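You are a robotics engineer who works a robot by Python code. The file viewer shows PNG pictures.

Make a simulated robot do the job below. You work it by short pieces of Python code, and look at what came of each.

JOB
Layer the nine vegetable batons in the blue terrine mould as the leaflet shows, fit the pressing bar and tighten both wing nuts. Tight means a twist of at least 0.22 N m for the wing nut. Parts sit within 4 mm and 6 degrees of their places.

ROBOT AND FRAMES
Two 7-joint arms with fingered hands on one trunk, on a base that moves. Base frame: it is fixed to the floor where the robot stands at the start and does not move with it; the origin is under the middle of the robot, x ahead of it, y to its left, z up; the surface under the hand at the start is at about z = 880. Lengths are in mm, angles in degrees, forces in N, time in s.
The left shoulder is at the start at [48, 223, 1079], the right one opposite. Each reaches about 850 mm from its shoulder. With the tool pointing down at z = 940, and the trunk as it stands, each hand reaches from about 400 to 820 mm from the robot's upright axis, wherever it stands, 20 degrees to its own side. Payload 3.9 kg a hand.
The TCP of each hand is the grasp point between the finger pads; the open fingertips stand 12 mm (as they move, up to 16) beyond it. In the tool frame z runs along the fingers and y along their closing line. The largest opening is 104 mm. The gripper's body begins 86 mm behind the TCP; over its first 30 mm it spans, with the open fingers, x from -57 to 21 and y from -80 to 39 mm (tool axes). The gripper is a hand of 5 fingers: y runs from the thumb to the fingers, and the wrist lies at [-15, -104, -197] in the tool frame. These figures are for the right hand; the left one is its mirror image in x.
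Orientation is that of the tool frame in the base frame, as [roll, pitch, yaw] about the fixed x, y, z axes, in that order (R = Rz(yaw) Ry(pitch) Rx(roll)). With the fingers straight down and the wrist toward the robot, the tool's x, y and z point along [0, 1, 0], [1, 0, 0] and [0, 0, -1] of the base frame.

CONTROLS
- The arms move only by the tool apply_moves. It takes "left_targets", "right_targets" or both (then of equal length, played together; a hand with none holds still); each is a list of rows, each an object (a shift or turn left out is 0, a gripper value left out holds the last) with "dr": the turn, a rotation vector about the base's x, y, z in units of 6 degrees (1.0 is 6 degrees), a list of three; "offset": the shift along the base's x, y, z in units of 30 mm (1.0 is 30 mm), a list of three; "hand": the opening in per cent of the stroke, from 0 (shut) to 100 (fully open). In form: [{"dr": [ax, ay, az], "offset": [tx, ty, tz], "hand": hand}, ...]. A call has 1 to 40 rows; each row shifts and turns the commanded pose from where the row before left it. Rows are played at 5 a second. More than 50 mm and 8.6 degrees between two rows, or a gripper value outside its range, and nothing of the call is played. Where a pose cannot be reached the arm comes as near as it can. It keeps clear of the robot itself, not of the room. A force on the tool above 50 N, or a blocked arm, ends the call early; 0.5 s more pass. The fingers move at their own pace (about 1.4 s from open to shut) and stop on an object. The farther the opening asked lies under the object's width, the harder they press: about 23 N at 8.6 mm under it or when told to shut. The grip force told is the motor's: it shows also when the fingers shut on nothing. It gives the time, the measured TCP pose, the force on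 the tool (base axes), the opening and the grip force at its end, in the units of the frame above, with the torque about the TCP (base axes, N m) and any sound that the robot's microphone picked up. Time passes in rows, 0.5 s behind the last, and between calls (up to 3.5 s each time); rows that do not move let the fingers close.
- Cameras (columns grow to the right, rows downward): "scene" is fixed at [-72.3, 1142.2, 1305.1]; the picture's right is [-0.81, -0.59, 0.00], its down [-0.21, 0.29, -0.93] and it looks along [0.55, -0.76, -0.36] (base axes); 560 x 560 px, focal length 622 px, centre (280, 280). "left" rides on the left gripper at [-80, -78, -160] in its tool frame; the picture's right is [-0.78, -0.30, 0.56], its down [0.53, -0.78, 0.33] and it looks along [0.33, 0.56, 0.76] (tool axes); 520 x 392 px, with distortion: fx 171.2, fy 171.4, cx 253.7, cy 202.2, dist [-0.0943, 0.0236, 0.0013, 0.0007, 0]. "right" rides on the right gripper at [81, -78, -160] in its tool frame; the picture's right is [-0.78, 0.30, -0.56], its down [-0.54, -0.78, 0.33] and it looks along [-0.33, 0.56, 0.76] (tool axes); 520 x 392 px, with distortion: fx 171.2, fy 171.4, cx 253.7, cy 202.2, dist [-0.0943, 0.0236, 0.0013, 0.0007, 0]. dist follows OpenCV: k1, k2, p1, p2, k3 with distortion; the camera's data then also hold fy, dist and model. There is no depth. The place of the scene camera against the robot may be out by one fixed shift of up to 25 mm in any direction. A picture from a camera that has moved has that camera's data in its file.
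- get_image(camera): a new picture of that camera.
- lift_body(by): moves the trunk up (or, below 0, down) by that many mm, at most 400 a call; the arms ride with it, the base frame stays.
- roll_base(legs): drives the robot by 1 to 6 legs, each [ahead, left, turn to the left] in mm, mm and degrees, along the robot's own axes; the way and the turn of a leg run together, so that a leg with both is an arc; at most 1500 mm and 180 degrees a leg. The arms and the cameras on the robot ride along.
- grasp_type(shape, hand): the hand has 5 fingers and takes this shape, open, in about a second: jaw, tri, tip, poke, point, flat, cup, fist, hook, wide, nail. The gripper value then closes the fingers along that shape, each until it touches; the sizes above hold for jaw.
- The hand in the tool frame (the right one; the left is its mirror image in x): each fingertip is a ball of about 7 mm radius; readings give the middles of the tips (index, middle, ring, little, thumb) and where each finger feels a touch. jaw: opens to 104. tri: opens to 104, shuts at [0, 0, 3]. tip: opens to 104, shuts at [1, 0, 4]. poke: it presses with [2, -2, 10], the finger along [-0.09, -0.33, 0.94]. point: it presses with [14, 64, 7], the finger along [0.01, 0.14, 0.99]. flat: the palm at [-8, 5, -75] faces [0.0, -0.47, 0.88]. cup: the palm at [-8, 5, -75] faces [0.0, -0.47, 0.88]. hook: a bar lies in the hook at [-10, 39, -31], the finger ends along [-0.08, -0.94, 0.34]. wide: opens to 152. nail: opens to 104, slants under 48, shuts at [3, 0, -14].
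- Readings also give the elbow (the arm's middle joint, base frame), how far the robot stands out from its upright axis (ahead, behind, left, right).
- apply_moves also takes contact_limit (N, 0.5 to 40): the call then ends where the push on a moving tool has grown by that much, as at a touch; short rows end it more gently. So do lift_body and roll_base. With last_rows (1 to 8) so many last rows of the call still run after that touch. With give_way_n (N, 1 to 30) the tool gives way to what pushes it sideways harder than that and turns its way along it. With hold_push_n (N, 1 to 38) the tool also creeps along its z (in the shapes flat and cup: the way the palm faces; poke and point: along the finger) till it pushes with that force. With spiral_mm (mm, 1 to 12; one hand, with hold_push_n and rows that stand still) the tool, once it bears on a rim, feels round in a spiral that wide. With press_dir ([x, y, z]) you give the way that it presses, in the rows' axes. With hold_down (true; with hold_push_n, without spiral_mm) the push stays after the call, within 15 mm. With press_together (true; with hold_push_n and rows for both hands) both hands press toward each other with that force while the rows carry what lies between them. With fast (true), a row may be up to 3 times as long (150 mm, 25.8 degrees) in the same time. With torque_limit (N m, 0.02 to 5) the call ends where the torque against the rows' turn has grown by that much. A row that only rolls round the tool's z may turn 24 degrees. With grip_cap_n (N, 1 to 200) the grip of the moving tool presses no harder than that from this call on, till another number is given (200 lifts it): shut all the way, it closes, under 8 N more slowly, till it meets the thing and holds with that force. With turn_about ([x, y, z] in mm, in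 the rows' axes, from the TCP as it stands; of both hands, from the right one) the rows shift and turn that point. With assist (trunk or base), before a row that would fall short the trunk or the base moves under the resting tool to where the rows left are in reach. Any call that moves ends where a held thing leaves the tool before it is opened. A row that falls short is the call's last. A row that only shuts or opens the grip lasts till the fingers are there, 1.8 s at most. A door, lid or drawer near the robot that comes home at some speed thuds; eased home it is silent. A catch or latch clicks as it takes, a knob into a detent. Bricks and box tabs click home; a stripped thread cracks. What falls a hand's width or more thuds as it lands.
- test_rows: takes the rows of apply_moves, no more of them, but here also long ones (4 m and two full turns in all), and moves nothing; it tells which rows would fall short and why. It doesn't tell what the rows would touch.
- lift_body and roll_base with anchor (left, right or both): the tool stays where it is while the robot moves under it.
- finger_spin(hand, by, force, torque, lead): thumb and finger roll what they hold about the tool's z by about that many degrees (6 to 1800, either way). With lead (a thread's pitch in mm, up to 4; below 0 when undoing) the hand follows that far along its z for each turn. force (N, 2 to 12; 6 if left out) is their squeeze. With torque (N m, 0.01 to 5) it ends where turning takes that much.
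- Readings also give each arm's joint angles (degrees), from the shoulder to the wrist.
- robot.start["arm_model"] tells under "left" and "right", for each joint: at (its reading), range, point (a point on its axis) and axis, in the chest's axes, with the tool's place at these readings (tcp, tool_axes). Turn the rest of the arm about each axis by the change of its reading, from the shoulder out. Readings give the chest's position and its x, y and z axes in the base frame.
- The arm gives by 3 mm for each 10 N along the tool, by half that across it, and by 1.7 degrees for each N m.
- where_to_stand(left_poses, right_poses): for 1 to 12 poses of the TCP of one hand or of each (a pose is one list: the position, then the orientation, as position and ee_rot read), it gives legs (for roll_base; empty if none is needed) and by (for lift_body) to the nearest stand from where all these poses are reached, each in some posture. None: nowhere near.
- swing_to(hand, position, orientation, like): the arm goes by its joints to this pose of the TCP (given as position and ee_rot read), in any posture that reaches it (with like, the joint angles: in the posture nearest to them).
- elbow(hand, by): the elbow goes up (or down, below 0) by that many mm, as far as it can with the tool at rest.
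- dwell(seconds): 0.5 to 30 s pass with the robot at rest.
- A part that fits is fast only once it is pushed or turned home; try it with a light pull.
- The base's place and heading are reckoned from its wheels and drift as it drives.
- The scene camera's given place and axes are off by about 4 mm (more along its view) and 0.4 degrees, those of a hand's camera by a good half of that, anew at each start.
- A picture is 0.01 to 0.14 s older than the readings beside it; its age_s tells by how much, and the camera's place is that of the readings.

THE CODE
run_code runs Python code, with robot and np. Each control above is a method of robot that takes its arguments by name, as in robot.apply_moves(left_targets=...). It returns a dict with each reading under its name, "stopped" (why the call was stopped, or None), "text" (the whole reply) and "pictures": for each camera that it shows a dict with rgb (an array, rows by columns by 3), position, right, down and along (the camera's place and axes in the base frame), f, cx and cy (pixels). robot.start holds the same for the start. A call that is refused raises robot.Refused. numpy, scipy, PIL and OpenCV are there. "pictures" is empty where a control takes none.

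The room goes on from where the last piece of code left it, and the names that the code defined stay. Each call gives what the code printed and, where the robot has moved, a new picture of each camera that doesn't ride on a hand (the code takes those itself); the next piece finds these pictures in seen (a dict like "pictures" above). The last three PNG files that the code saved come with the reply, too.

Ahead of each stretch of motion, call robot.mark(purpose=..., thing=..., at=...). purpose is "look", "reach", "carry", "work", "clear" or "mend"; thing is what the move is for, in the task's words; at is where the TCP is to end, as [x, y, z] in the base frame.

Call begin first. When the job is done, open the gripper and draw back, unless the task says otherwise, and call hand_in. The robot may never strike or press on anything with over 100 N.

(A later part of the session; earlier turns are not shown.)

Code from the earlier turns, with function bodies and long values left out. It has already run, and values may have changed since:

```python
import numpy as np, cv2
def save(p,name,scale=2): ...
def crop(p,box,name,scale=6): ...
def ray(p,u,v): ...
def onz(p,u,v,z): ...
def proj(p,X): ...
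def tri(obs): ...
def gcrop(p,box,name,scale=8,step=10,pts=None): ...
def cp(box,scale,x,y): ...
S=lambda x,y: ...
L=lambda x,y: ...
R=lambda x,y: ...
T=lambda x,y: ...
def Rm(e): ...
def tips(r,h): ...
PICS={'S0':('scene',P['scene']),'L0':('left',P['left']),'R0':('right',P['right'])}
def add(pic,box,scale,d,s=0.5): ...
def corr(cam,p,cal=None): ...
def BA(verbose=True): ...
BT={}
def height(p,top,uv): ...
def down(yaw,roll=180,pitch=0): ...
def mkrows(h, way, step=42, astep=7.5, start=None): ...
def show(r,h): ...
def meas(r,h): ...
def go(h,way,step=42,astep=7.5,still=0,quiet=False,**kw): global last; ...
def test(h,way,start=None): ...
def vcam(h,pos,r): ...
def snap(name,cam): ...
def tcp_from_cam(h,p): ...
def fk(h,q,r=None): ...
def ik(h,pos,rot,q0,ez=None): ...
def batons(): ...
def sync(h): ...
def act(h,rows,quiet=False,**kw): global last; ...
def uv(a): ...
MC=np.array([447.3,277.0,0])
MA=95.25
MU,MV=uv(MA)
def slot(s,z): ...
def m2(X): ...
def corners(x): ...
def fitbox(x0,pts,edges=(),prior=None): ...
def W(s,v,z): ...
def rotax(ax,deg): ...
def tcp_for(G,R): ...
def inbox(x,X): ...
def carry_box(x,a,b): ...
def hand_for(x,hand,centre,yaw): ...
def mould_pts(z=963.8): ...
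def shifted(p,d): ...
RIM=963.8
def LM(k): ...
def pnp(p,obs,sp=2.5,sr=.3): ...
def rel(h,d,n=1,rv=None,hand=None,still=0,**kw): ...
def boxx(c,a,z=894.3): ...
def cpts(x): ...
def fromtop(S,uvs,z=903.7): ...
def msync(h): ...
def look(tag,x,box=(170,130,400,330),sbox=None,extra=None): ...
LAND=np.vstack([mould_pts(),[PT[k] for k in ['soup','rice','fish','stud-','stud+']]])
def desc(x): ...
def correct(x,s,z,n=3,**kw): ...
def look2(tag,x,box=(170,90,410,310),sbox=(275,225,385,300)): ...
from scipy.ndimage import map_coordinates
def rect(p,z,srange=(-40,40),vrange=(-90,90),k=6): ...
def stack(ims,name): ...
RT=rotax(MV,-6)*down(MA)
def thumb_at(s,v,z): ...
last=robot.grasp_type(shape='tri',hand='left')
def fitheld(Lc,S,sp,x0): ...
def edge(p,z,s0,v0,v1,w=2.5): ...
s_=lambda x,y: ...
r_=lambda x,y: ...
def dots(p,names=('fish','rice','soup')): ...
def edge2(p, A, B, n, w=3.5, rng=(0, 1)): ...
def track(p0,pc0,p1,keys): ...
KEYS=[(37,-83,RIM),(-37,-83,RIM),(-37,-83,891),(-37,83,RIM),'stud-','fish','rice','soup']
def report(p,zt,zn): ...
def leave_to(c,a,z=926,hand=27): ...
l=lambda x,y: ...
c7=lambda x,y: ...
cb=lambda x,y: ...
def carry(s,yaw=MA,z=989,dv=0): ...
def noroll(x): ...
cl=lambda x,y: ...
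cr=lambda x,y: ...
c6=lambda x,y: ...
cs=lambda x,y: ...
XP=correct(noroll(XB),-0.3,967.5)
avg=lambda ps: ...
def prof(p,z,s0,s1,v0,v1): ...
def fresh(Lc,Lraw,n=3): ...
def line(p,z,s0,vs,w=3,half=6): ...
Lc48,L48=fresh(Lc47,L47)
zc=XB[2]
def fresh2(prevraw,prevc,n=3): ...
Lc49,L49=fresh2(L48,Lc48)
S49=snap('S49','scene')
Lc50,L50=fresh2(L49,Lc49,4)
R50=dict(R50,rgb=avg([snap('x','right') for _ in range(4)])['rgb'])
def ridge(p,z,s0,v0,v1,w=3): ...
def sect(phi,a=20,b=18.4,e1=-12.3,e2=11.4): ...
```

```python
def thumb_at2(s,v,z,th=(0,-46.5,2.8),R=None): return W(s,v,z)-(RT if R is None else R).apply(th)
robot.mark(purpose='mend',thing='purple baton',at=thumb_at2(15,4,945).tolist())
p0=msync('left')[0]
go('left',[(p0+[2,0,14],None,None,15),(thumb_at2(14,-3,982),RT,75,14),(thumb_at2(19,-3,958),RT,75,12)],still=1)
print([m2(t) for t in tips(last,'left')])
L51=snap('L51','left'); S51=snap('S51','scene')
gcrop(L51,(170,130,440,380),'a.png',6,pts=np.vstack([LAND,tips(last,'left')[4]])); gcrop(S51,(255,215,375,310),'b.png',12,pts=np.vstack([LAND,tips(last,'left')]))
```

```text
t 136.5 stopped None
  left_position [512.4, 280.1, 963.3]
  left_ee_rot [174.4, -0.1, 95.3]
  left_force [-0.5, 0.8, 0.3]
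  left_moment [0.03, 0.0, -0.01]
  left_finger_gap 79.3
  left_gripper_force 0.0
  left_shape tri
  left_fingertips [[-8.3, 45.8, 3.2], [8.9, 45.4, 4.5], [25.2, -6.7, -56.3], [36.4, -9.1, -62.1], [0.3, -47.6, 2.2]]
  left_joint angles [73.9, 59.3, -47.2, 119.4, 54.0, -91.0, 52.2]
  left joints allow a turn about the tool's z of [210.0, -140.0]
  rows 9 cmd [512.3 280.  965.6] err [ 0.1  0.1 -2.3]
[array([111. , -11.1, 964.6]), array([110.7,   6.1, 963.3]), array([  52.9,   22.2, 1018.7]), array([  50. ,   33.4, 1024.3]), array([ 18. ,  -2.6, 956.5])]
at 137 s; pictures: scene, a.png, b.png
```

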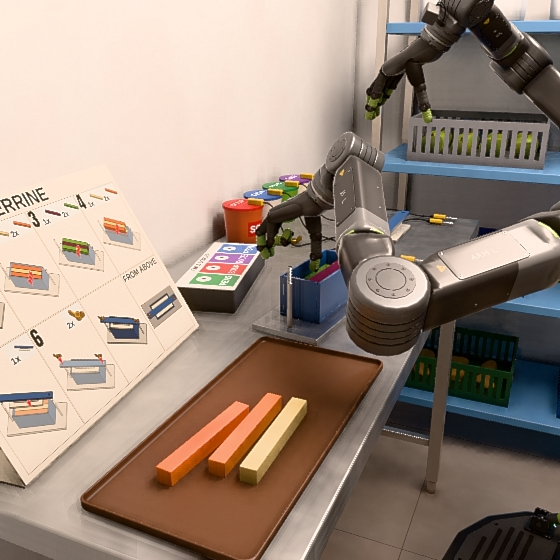

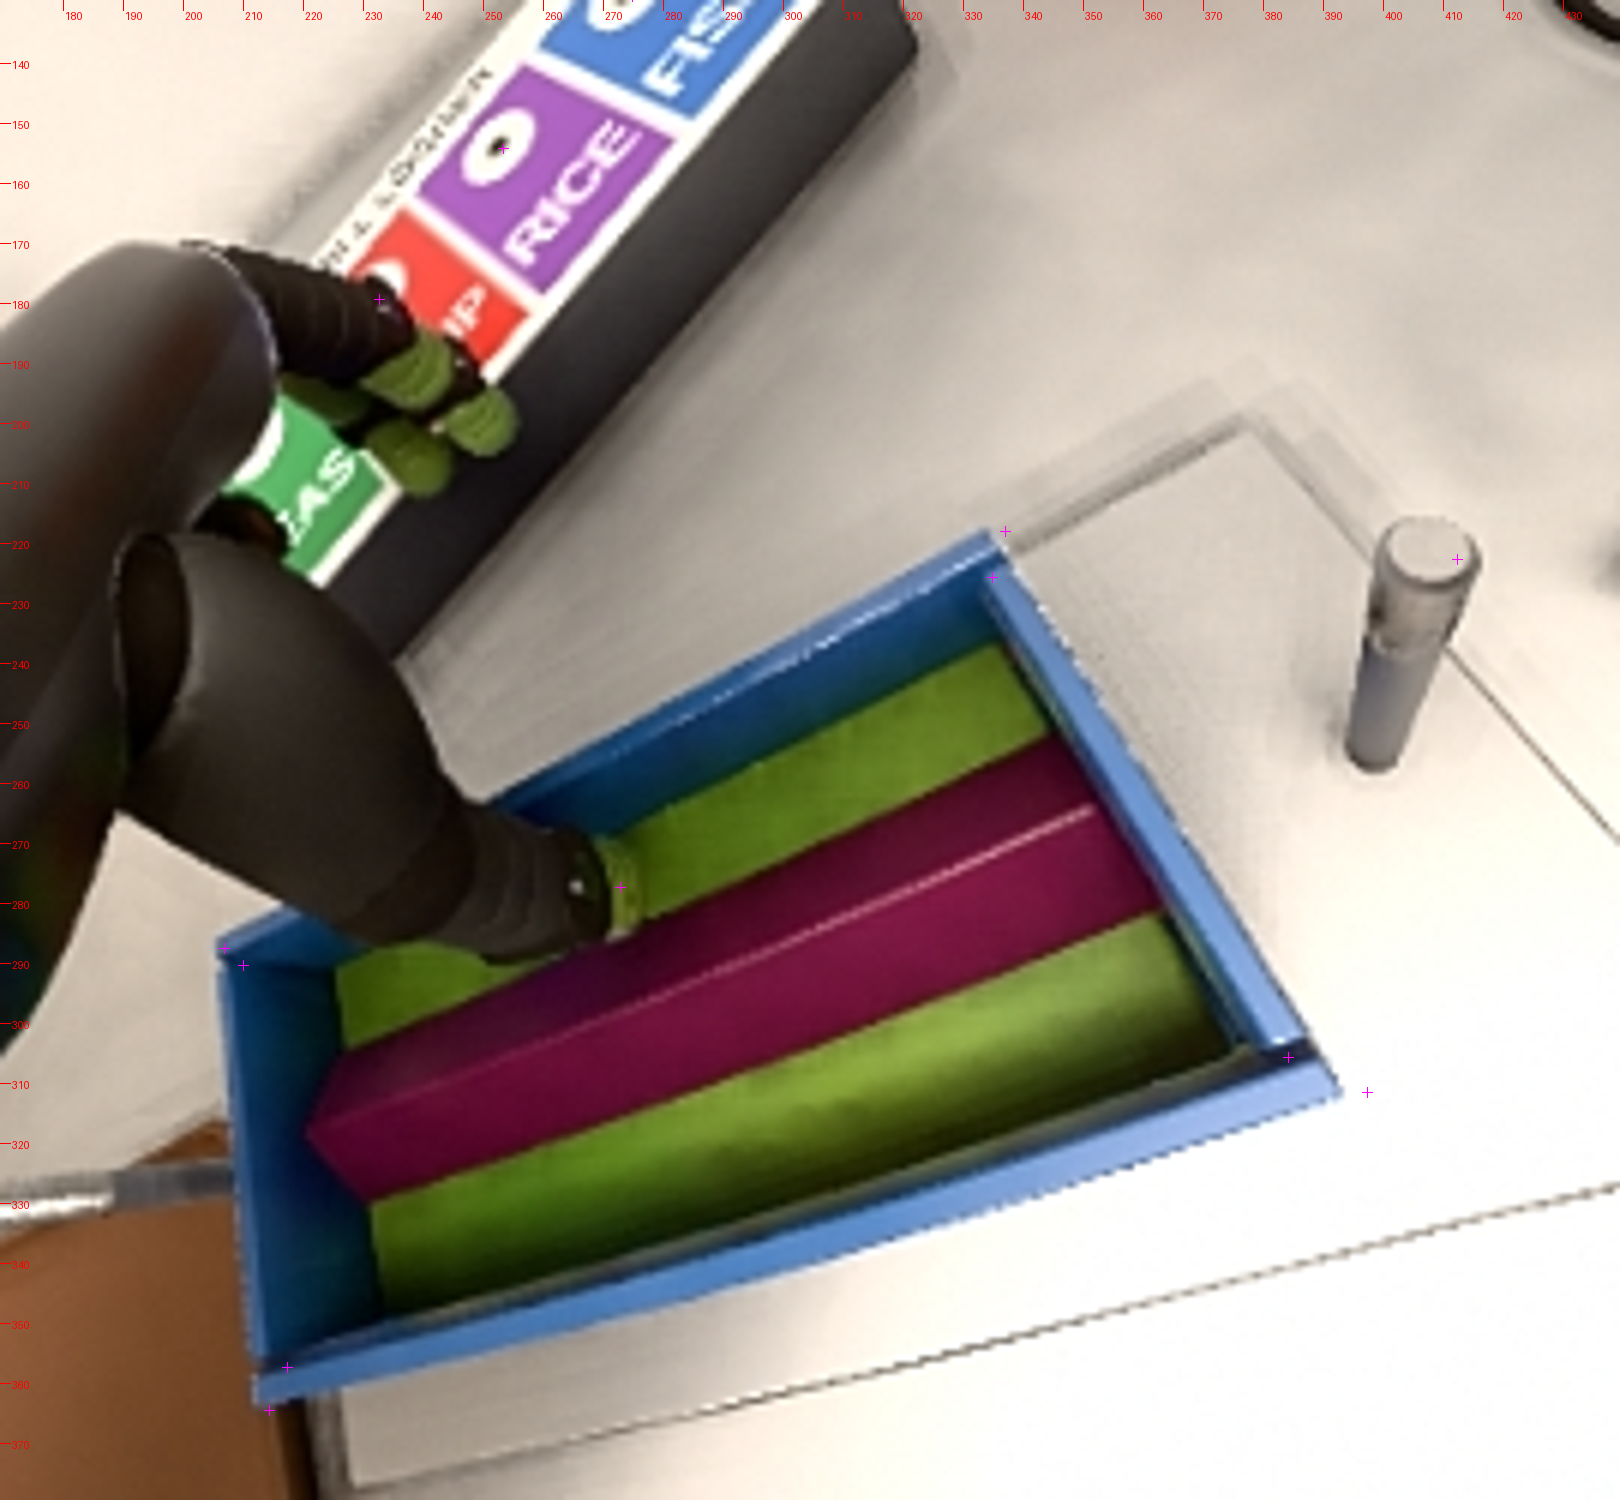

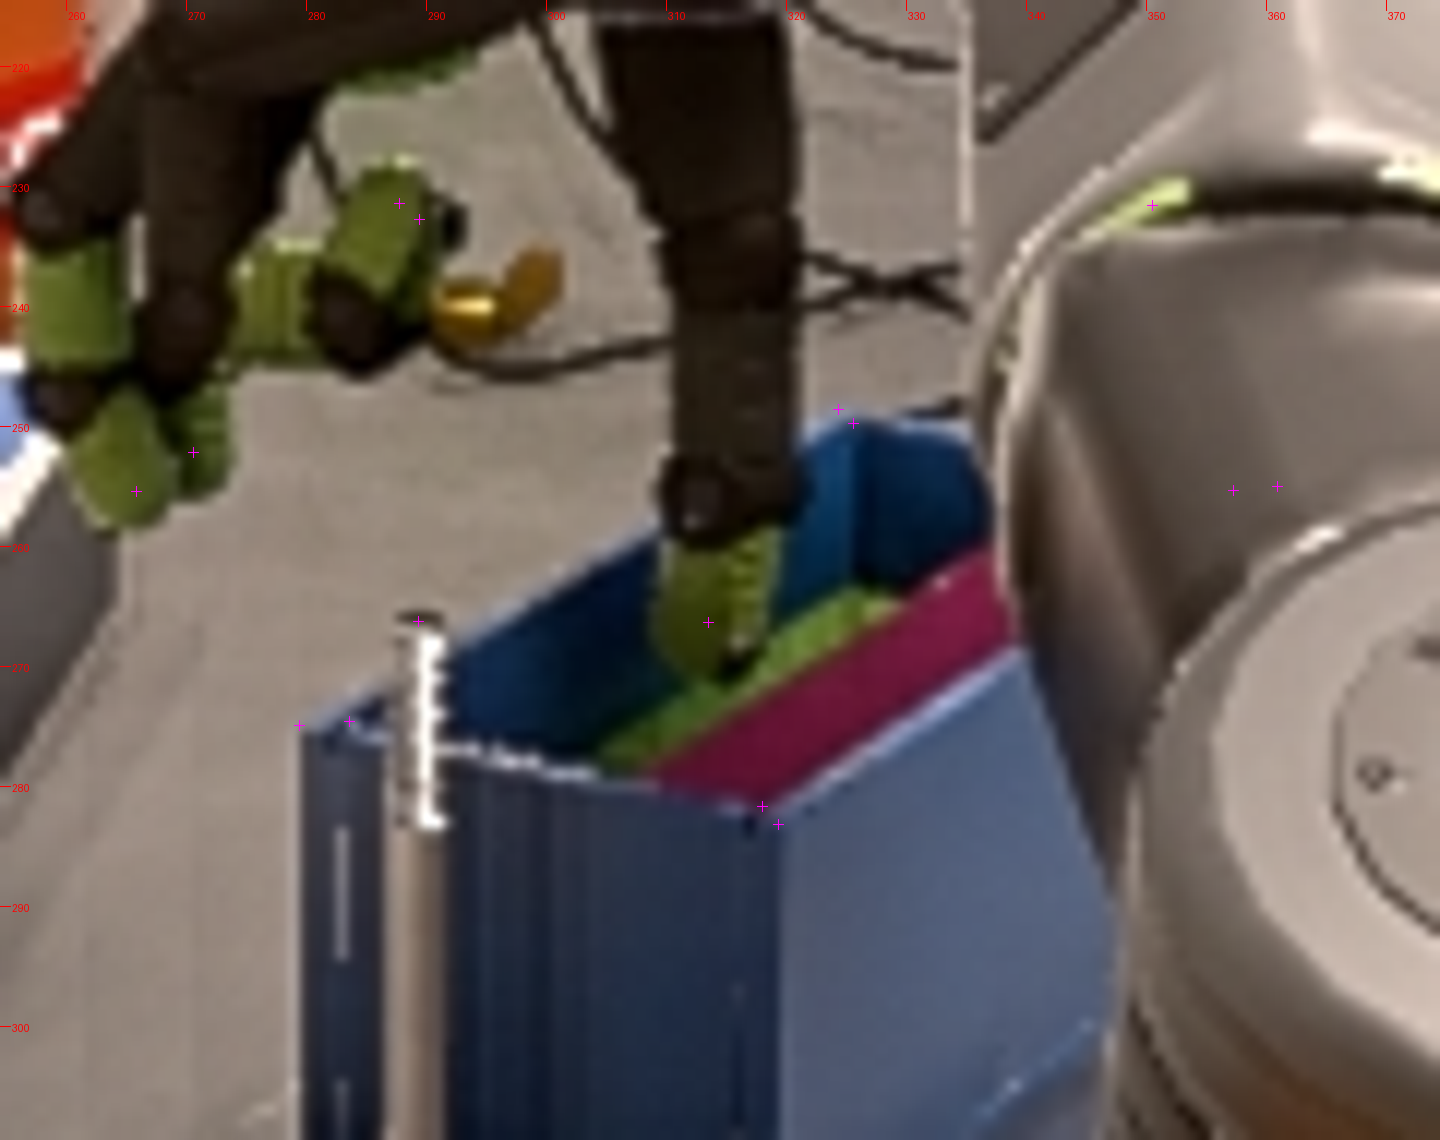

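```python
c6=lambda x,y: cp((170,130),6,x,y)
K2=[(37,-83,RIM),(-37,-83,RIM),(-37,83,RIM),(37,83,RIM),'stud-','rice']
Lc51=pnp(L51,list(zip(K2,[c6(987,528),c6(1343,1096),c6(252,1405),c6(215,940),c6(1427,548),c6(498,146)])))
print(m2(Lc51['position']))
def tcp_pnp(Lc,Lraw,h='left'): return meas(last,h)[0]+(Lc['position']-Lraw['position'])
print('cam tcp',m2(tcp_from_cam('left',PICS['L51'][1])[0]),m2(meas(last,'left')[0]))
def rep2(p):
    print([(edge(p,936,31,*r,w=2),edge(p,936,13.5,*r),ridge(p,936,3,*r,w=5),edge(p,936,-13,*r)) for r in [(-70,-50),(-45,-20),(55,70)]])
rep2(Lc51)
cs_,cv_,cz_=m2(Lc51['position'])
for a_,b_ in ((20,18.1),(18.1,20)):
    for phi in (40,45,50):
        print(a_,phi,[round(cs_+(q[0]-cs_)*(cz_-936)/(cz_-936-q[1]),1) for q in sect(phi,a_,b_)[2::-1]])
stack([rect(Lc51,936)],'a.png')
```

```text
pnp [-1.7 -2.8 -2.7] [ 0.3 -0.2  0.2] res [-0.  -0.2 -0.1 -1.  -0.  -0.1 -0.5  0.6  0.4  0.6  0.   0.1]
[ -27.4  -85.2 1111.7]
cam tcp [ 66.9  -0.8 962.6] [ 65.1  -2.9 963.3]
[(31.1, 14.6, 2.4, -13.15), (31.2, 14.7, 2.5, -13.05), (30.6, 14.9, 2.9, -12.85)]
20 40 [np.float64(13.1), np.float64(3.9), np.float64(-14.0)]
20 45 [np.float64(14.2), np.float64(3.6), np.float64(-13.2)]
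20 50 [np.float64(15.4), np.float64(3.3), np.float64(-12.3)]
18.1 40 [np.float64(11.3), np.float64(1.0), np.float64(-15.1)]
18.1 45 [np.float64(12.6), np.float64(0.6), np.float64(-14.4)]
18.1 50 [np.float64(13.8), np.float64(0.3), np.float64(-13.6)]
at 137 s; pictures: a.png
```

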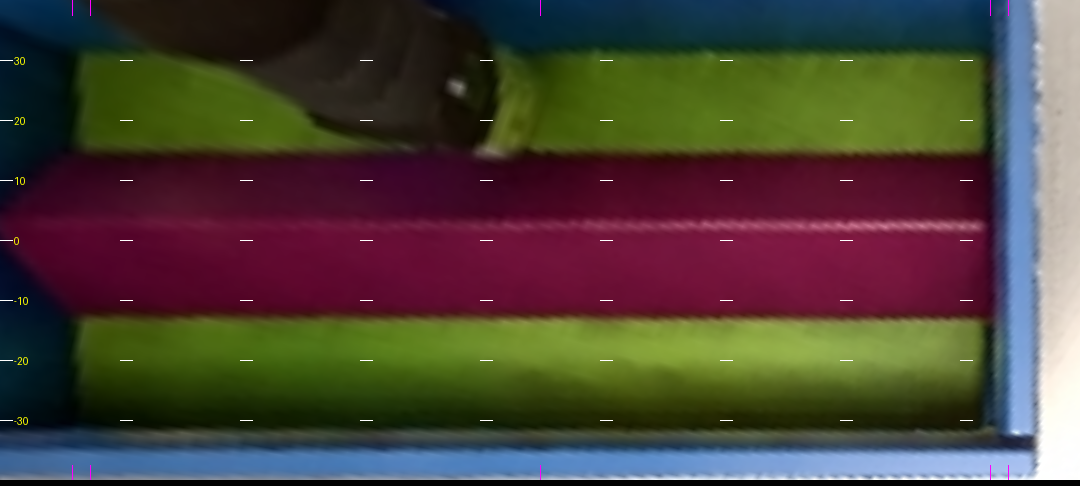

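```python
def mv(ds): return [{'offset':((s*MU+v*MV+np.array([0,0,z]))/30).tolist()} for s,v,z in ds]
act('left',mv([(1,0,-6.5),(-.7,1,-2),(-1.3,2.5,-1.3),(-1.3,2.5,-1.1),(-1.5,2.5,-.4)]),contact_limit=5)
print(m2(tips(last,'left')[4]))
def fresh3(prevraw,prevc,keys,n=2):
    ps=[snap('x','left') for _ in range(n)]; p=dict(ps[0],rgb=avg(ps)['rgb'])
    g0=cv2.cvtColor(prevraw['rgb'],cv2.COLOR_RGB2GRAY); g1=cv2.cvtColor(p['rgb'],cv2.COLOR_RGB2GRAY); out=[]
    for k in keys:
        u=proj(prevc,LM(k))[0]; guess=u+proj(p,LM(k))[0]-proj(prevraw,LM(k))[0]
        T0=cv2.getRectSubPix(g0,(13,13),tuple(map(float,u))); I=cv2.getRectSubPix(g1,(29,29),tuple(map(float,guess)))
        T0=cv2.resize(T0,None,fx=5,fy=5,interpolation=cv2.INTER_CUBIC); I=cv2.resize(I,None,fx=5,fy=5,interpolation=cv2.INTER_CUBIC)
        m=cv2.matchTemplate(I,T0,cv2.TM_CCOEFF_NORMED); _,mx,_,loc=cv2.minMaxLoc(m)
        if mx>.85: out.append((k,tuple(guess+(np.array(loc)-40)/5)))
    return pnp(p,out),p
Lc52,L52=fresh3(L51,Lc51,K2); rep2(Lc52); print(m2(Lc52['position']))
stack([rect(Lc52,936)],'a.png')
```

```text
t 138.4 stopped stopped in row 5 (left hand): the force on the tool changed by as much as was asked; the commanded pose now lies on the row's line, as far along as the tool got
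  left_position [509.0, 289.9, 953.3]
  left_ee_rot [174.5, -0.1, 95.3]
  left_force [0.3, 0.6, 1.9]
  left_moment [0.01, 0.02, 0.04]
  left_finger_gap 79.4
  left_gripper_force 0.0
  left_shape tri
  left_fingertips [[-8.3, 45.8, 3.2], [8.9, 45.4, 4.5], [25.2, -6.7, -56.3], [36.4, -9.1, -62.1], [0.9, -46.5, 2.8]]
  left_touch [None, None, None, None, [-2.1, -53.9, 9.7]]
  left_joint angles [71.7, 61.4, -46.8, 120.4, 53.8, -89.0, 52.3]
  left joints allow a turn about the tool's z of [210.0, -120.0]
  stopped in row 5 (left hand) the force on the tool changed by as much as was asked; the commanded pose now lies on the row's line, as far along as the tool got
[ 16.6   8.1 946.1]
pnp [ 0.8 -3.1 -1.5] [0.2 0.  0.1] res [-0.1  0.2  0.5 -0.6 -0.5  0.3  0.4 -0.6 -0.1  0.4 -0.2 -0. ]
[(31.2, 11.95, -2.0, -10.55), (31.2, 11.9, -2.0, -12.0), (32.95, 12.15, 7.9, -11.85)]
[ -30.6  -76.9 1102.1]
at 138 s; pictures: scene, a.png
```

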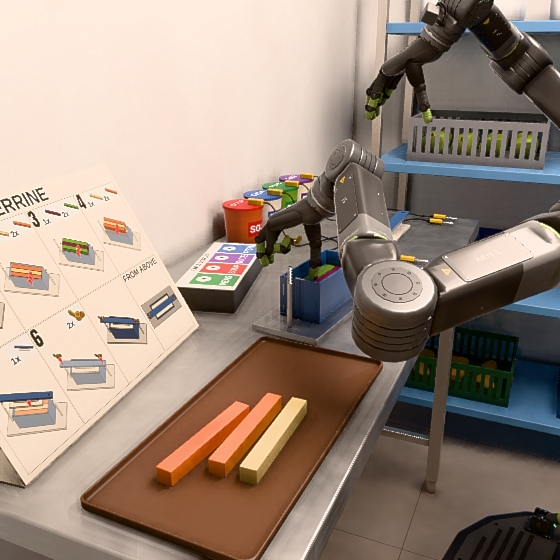

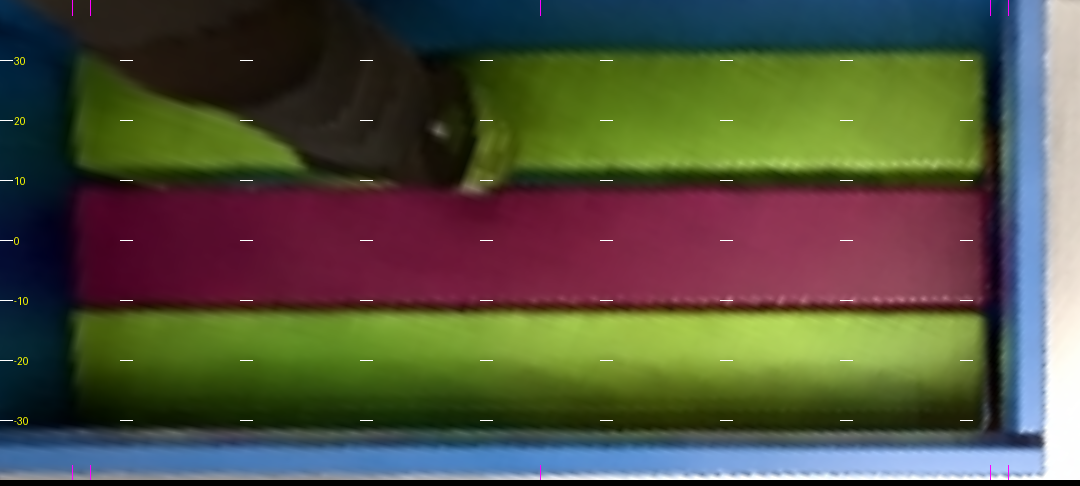

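```python
c,a=BT['o3']; u2,v2=uv(a); G=c+3.8*u2
robot.mark(purpose='reach',thing='orange baton',at=[G[0]+5,G[1],900])
p0=msync('left')[0]
way=[(p0+[0,0,20],None,None,20),(p0+[-8,12,58],None,None,40),(W(5,130,1034),down(a),27),([G[0]+20,G[1]-110,1005],down(a)),([G[0]+2,G[1]-10,955],down(a)),([G[0],G[1],920],down(a),27,20)]
go('left',way,still=2)
L53,S53=look('53',boxx(c,a,894.5),box=(190,130,420,330),extra=cpts(boxx(*BT['o4'],894.5)),sbox=(140,370,300,510))
print([np.round([(t-c)@u2,(t-c)@v2,t[2]],1) for t in tips(last,'left')[[0,1,4]]])
```

```text
t 142.4 stopped None
  left_position [338.8, 701.6, 920.6]
  left_ee_rot [179.6, 0.1, 95.2]
  left_force [-0.5, -0.1, -0.7]
  left_mean force [-0.28, 0.12, -0.14]
  left_moment [0.01, -0.02, 0.0]
  left_finger_gap 29.2
  left_gripper_force 0.1
  left_shape tri
  left_fingertips [[-8.9, 21.8, 3.7], [9.2, 21.0, 3.7], [25.1, -7.3, -55.5], [36.5, -8.4, -61.8], [0.0, -22.5, 3.4]]
  left_joint angles [74.1, 107.4, -69.3, 77.4, 114.2, -55.8, -29.0]
  left joints allow a turn about the tool's z of [60.0, -120.0]
  rows 18 cmd [338.5 705.4 920. ] err [ 0.3 -3.8  0.6]
cam tcp [337.9 702.5 919.9] elbow [-27.7, 540.3, 1118.4]
sbox (140, 370, 300, 510)
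[array([ 25.5, -12.8, 917.1]), array([ 24.8,   5.3, 917. ]), array([-18.8,  -3.8, 917. ])]
at 142 s; pictures: scene, a.png, b.png
```

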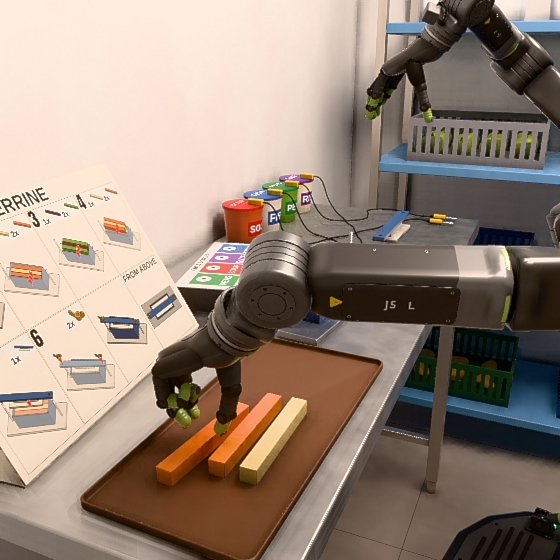

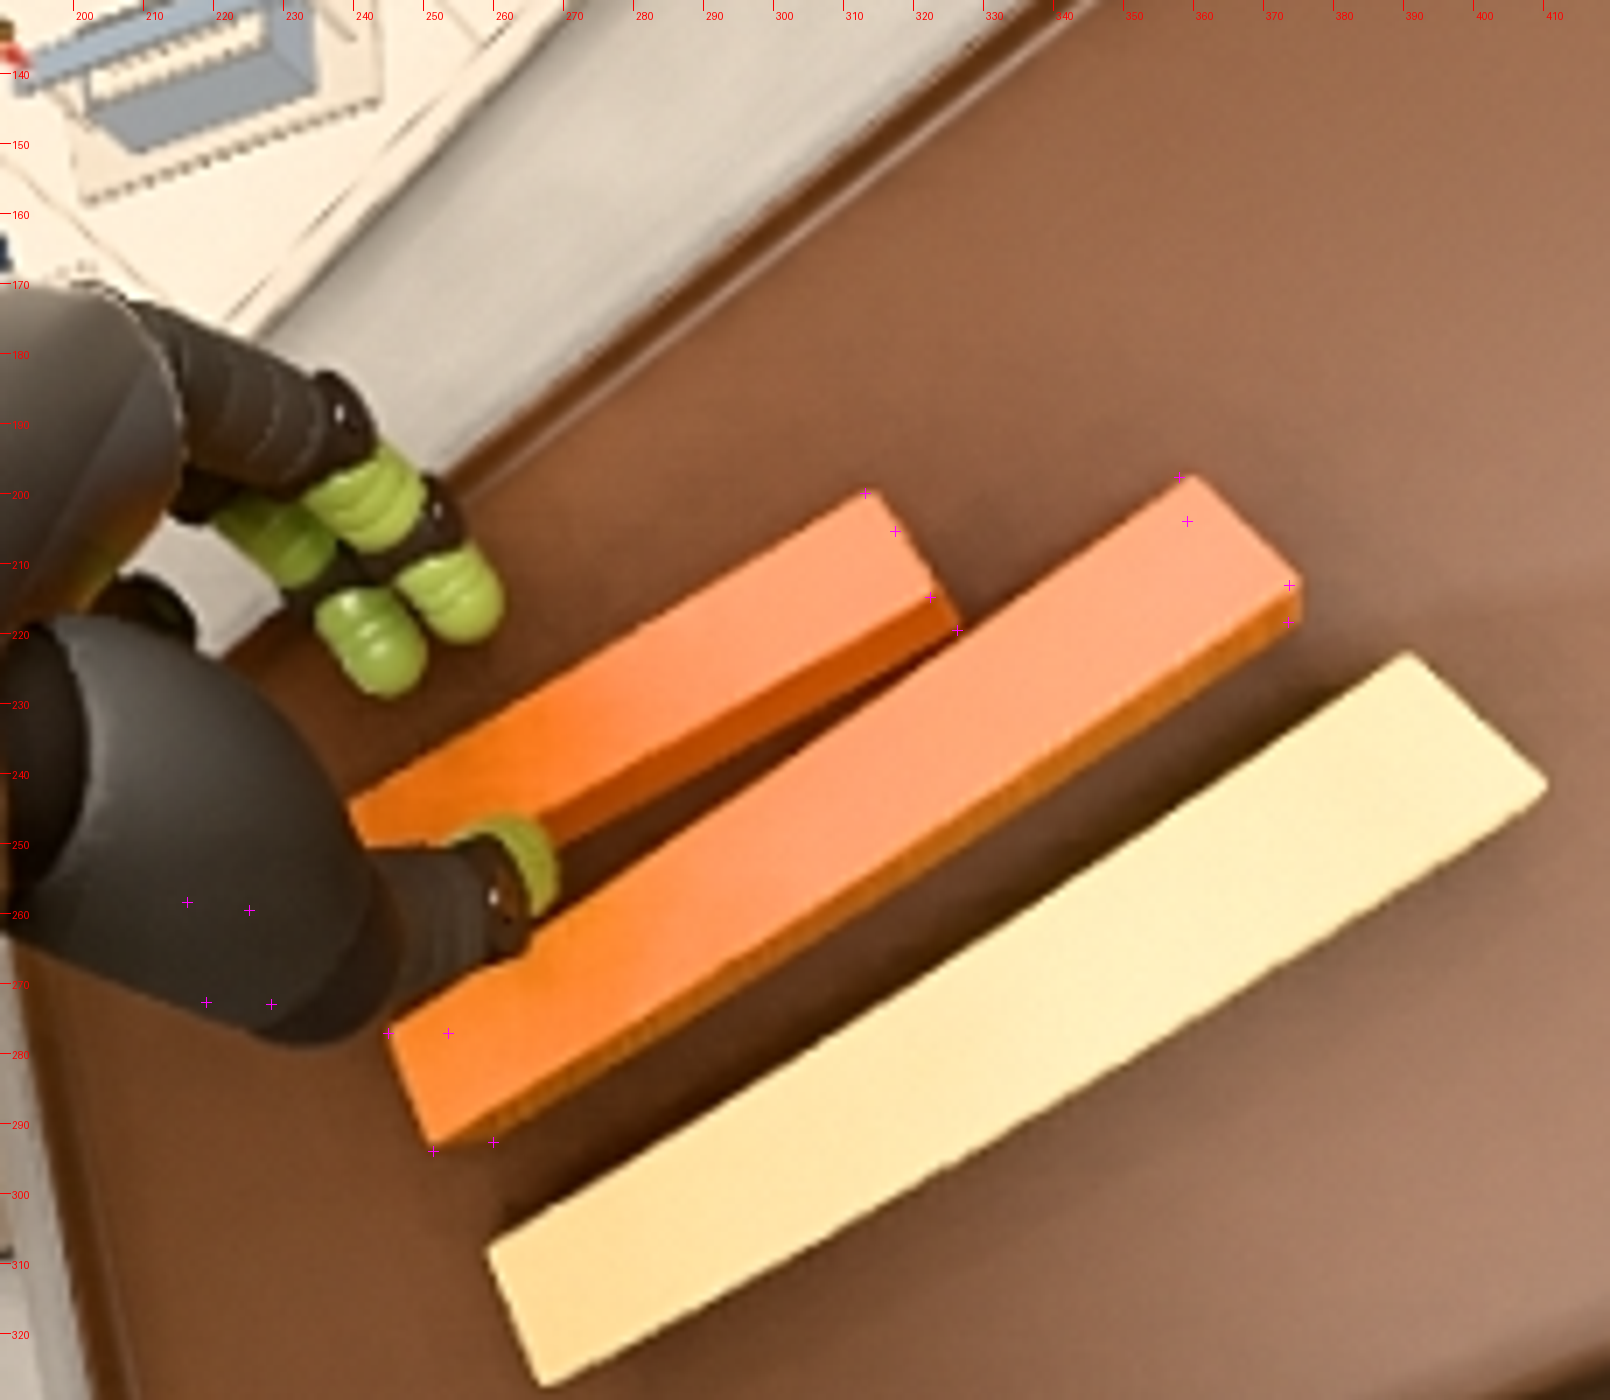

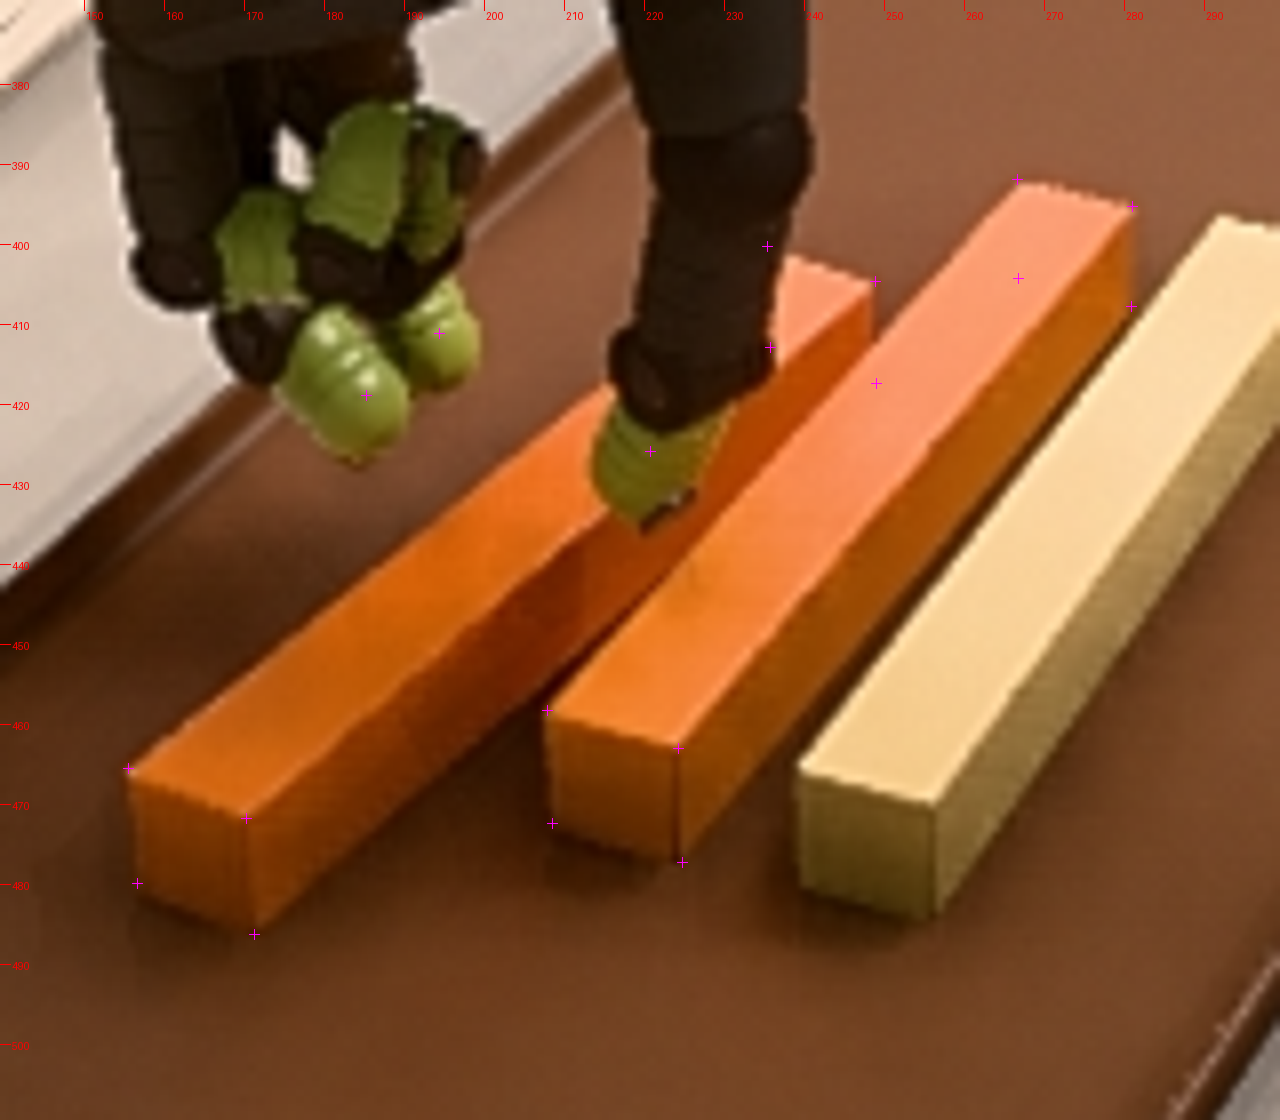

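```python
def mvb(ds): return [{'offset':((s*u2+v*v2+np.array([0,0,z]))/30).tolist()} for s,v,z in ds]
act('left',mvb([(1,1,-8.5),(3,0,-2),(2.5,0,-4),(1,0,-5.3)]),contact_limit=4)
print([np.round([(t-c)@u2,(t-c)@v2,t[2]],1) for t in tips(last,'left')[[0,1,4]]])
L54,S54=look('54',boxx(c,a,894.5),box=(190,130,420,330),extra=cpts(boxx(*BT['o4'],894.5)),sbox=(140,370,300,510))
```

```text
t 143.8 stopped None
  left_position [344.2, 704.6, 899.2]
  left_ee_rot [179.6, 0.1, 95.2]
  left_force [0.4, 0.9, -0.2]
  left_moment [-0.01, 0.01, -0.03]
  left_finger_gap 29.2
  left_gripper_force 0.1
  left_shape tri
  left_fingertips [[-8.9, 21.8, 3.7], [9.2, 21.0, 3.7], [25.1, -7.3, -55.5], [36.5, -8.4, -61.8], [0.0, -22.5, 3.4]]
  left_joint angles [73.8, 106.1, -72.4, 76.2, 115.5, -52.8, -30.6]
  left joints allow a turn about the tool's z of [60.0, -130.0]
[array([ 31.2, -10.3, 895.7]), array([ 30.4,   7.8, 895.6]), array([-13.1,  -1.3, 895.6])]
cam tcp [344.4 706.9 899.4] elbow [-18.3, 541.6, 1113.6]
sbox (140, 370, 300, 510)
at 144 s; pictures: scene, a.png, b.png
```

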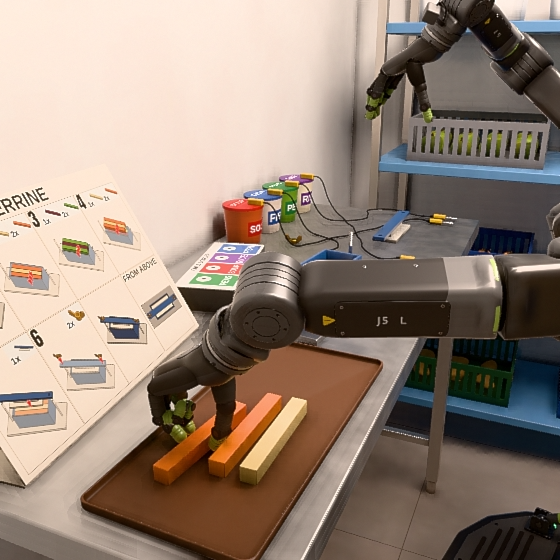

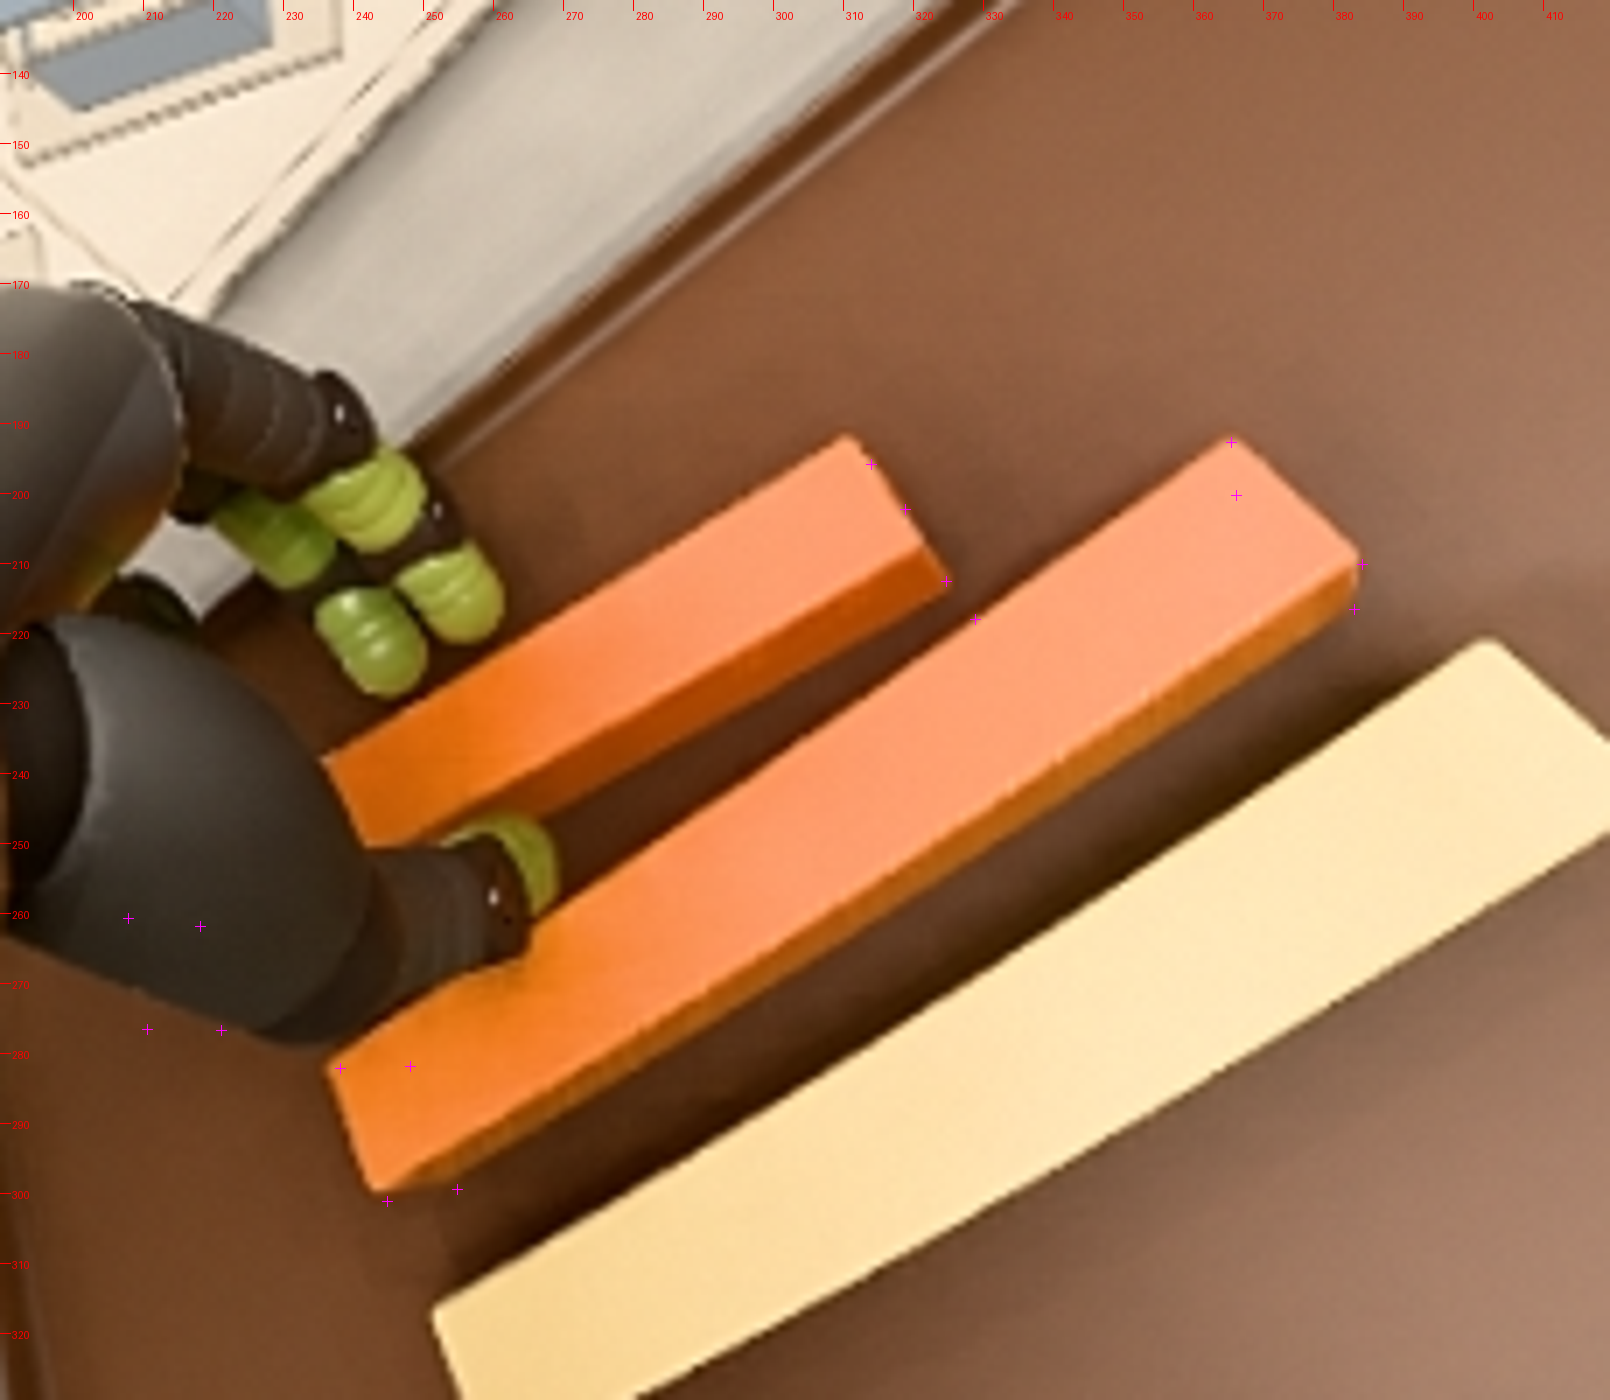

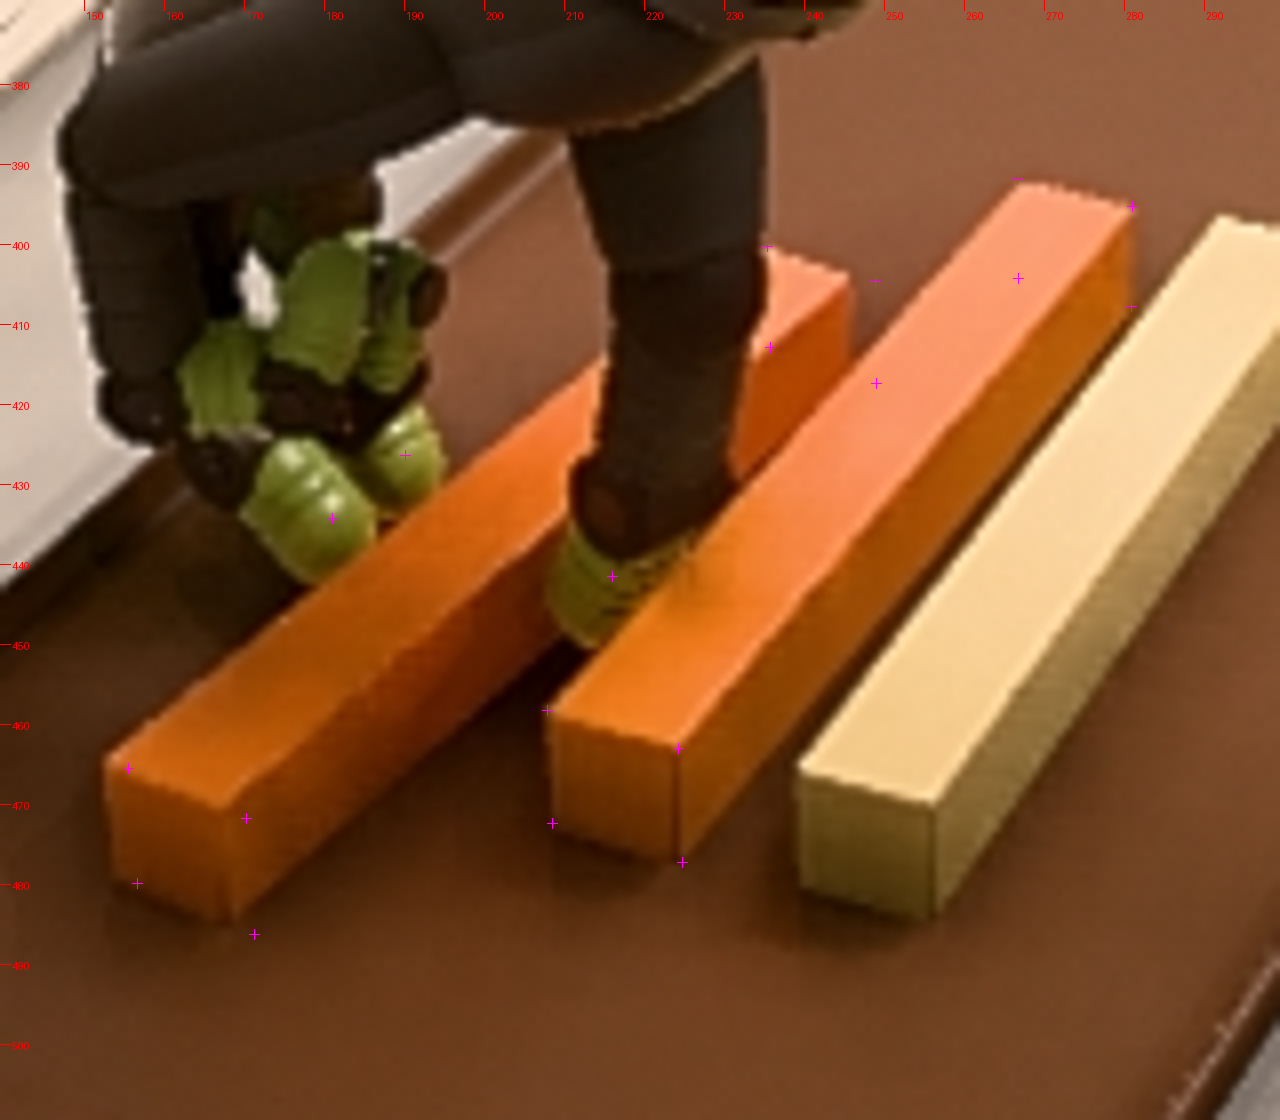

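```python
act('left',[{'hand':0}],grip_cap_n=15)
assert 13<last['left_finger_gap']<18 and sum(t is not None for t in last['left_touch'])==3
def carry2(s,yaw=MA,z=988,dv=0,cap=7):
    p0=msync('left')[0]
    go('left',[(p0+[0,0,45],None,None,23),(W(-20,200+dv,1030),down(yaw+1),None,38),(W(s-2,30+dv,1032),down(yaw),None,38),(W(s,1+dv,z),down(yaw),None,16)],quiet=True)
    act('left',[{'hand':0}],grip_cap_n=cap)
robot.mark(purpose='carry',thing='orange baton',at=W(21,0,978).tolist())
carry2(21,MA+.5)
XP=np.r_[W(21,0,982),0,0,np.radians(MA-90)]
L55,S55=look2('55',XP,box=(170,90,410,320),sbox=(265,215,385,300)); print(last['left_elbow'])
```

```text
t 145.7 stopped None
  left_position [346.1, 705.7, 899.6]
  left_ee_rot [179.6, 0.1, 95.2]
  left_force [-0.3, -0.1, -0.5]
  left_mean force [0.06, -0.02, 0.12]
  left_moment [0.0, 0.0, 0.0]
  left_finger_gap 14.1
  left_gripper_force 15.3
  left_shape tri
  left_fingertips [[-7.7, 14.3, 3.7], [9.3, 14.8, 4.6], [24.3, -6.3, -63.4], [35.6, -6.6, -69.0], [-0.6, -14.6, 2.7]]
  left_touch [[-9.2, 10.7, 3.8], [8.6, 8.6, 3.5], None, None, [-0.3, -9.4, 2.3]]
  left_joint angles [73.8, 106.0, -72.3, 76.1, 115.4, -52.8, -30.5]
  left joints allow a turn about the tool's z of [60.0, -130.0]
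t 151.1 stopped None
  left_position [468.5, 279.5, 987.9]
  left_ee_rot [-179.9, -0.1, 95.9]
  left_force [0.8, 0.2, -0.1]
  left_mean force [-0.09, -0.02, -0.41]
  left_moment [-0.01, -0.01, -0.02]
  left_finger_gap 14.0
  left_gripper_force 6.7
  left_shape tri
  left_fingertips [[-8.4, 14.4, 4.6], [9.3, 14.8, 4.6], [25.8, -4.4, -65.8], [37.0, -6.0, -70.9], [-0.4, -15.6, 2.3]]
  left_touch [[-7.8, 9.8, 3.2], [8.8, 10.1, 3.7], None, None, [0.2, -9.8, 2.6]]
  left_joint angles [79.2, 60.7, -45.1, 123.0, 64.3, -100.4, 54.9]
  left joints allow a turn about the tool's z of [210.0, -130.0]
[216.3, 501.7, 1040.9]
at 151 s; pictures: scene, a.png, b.png
```

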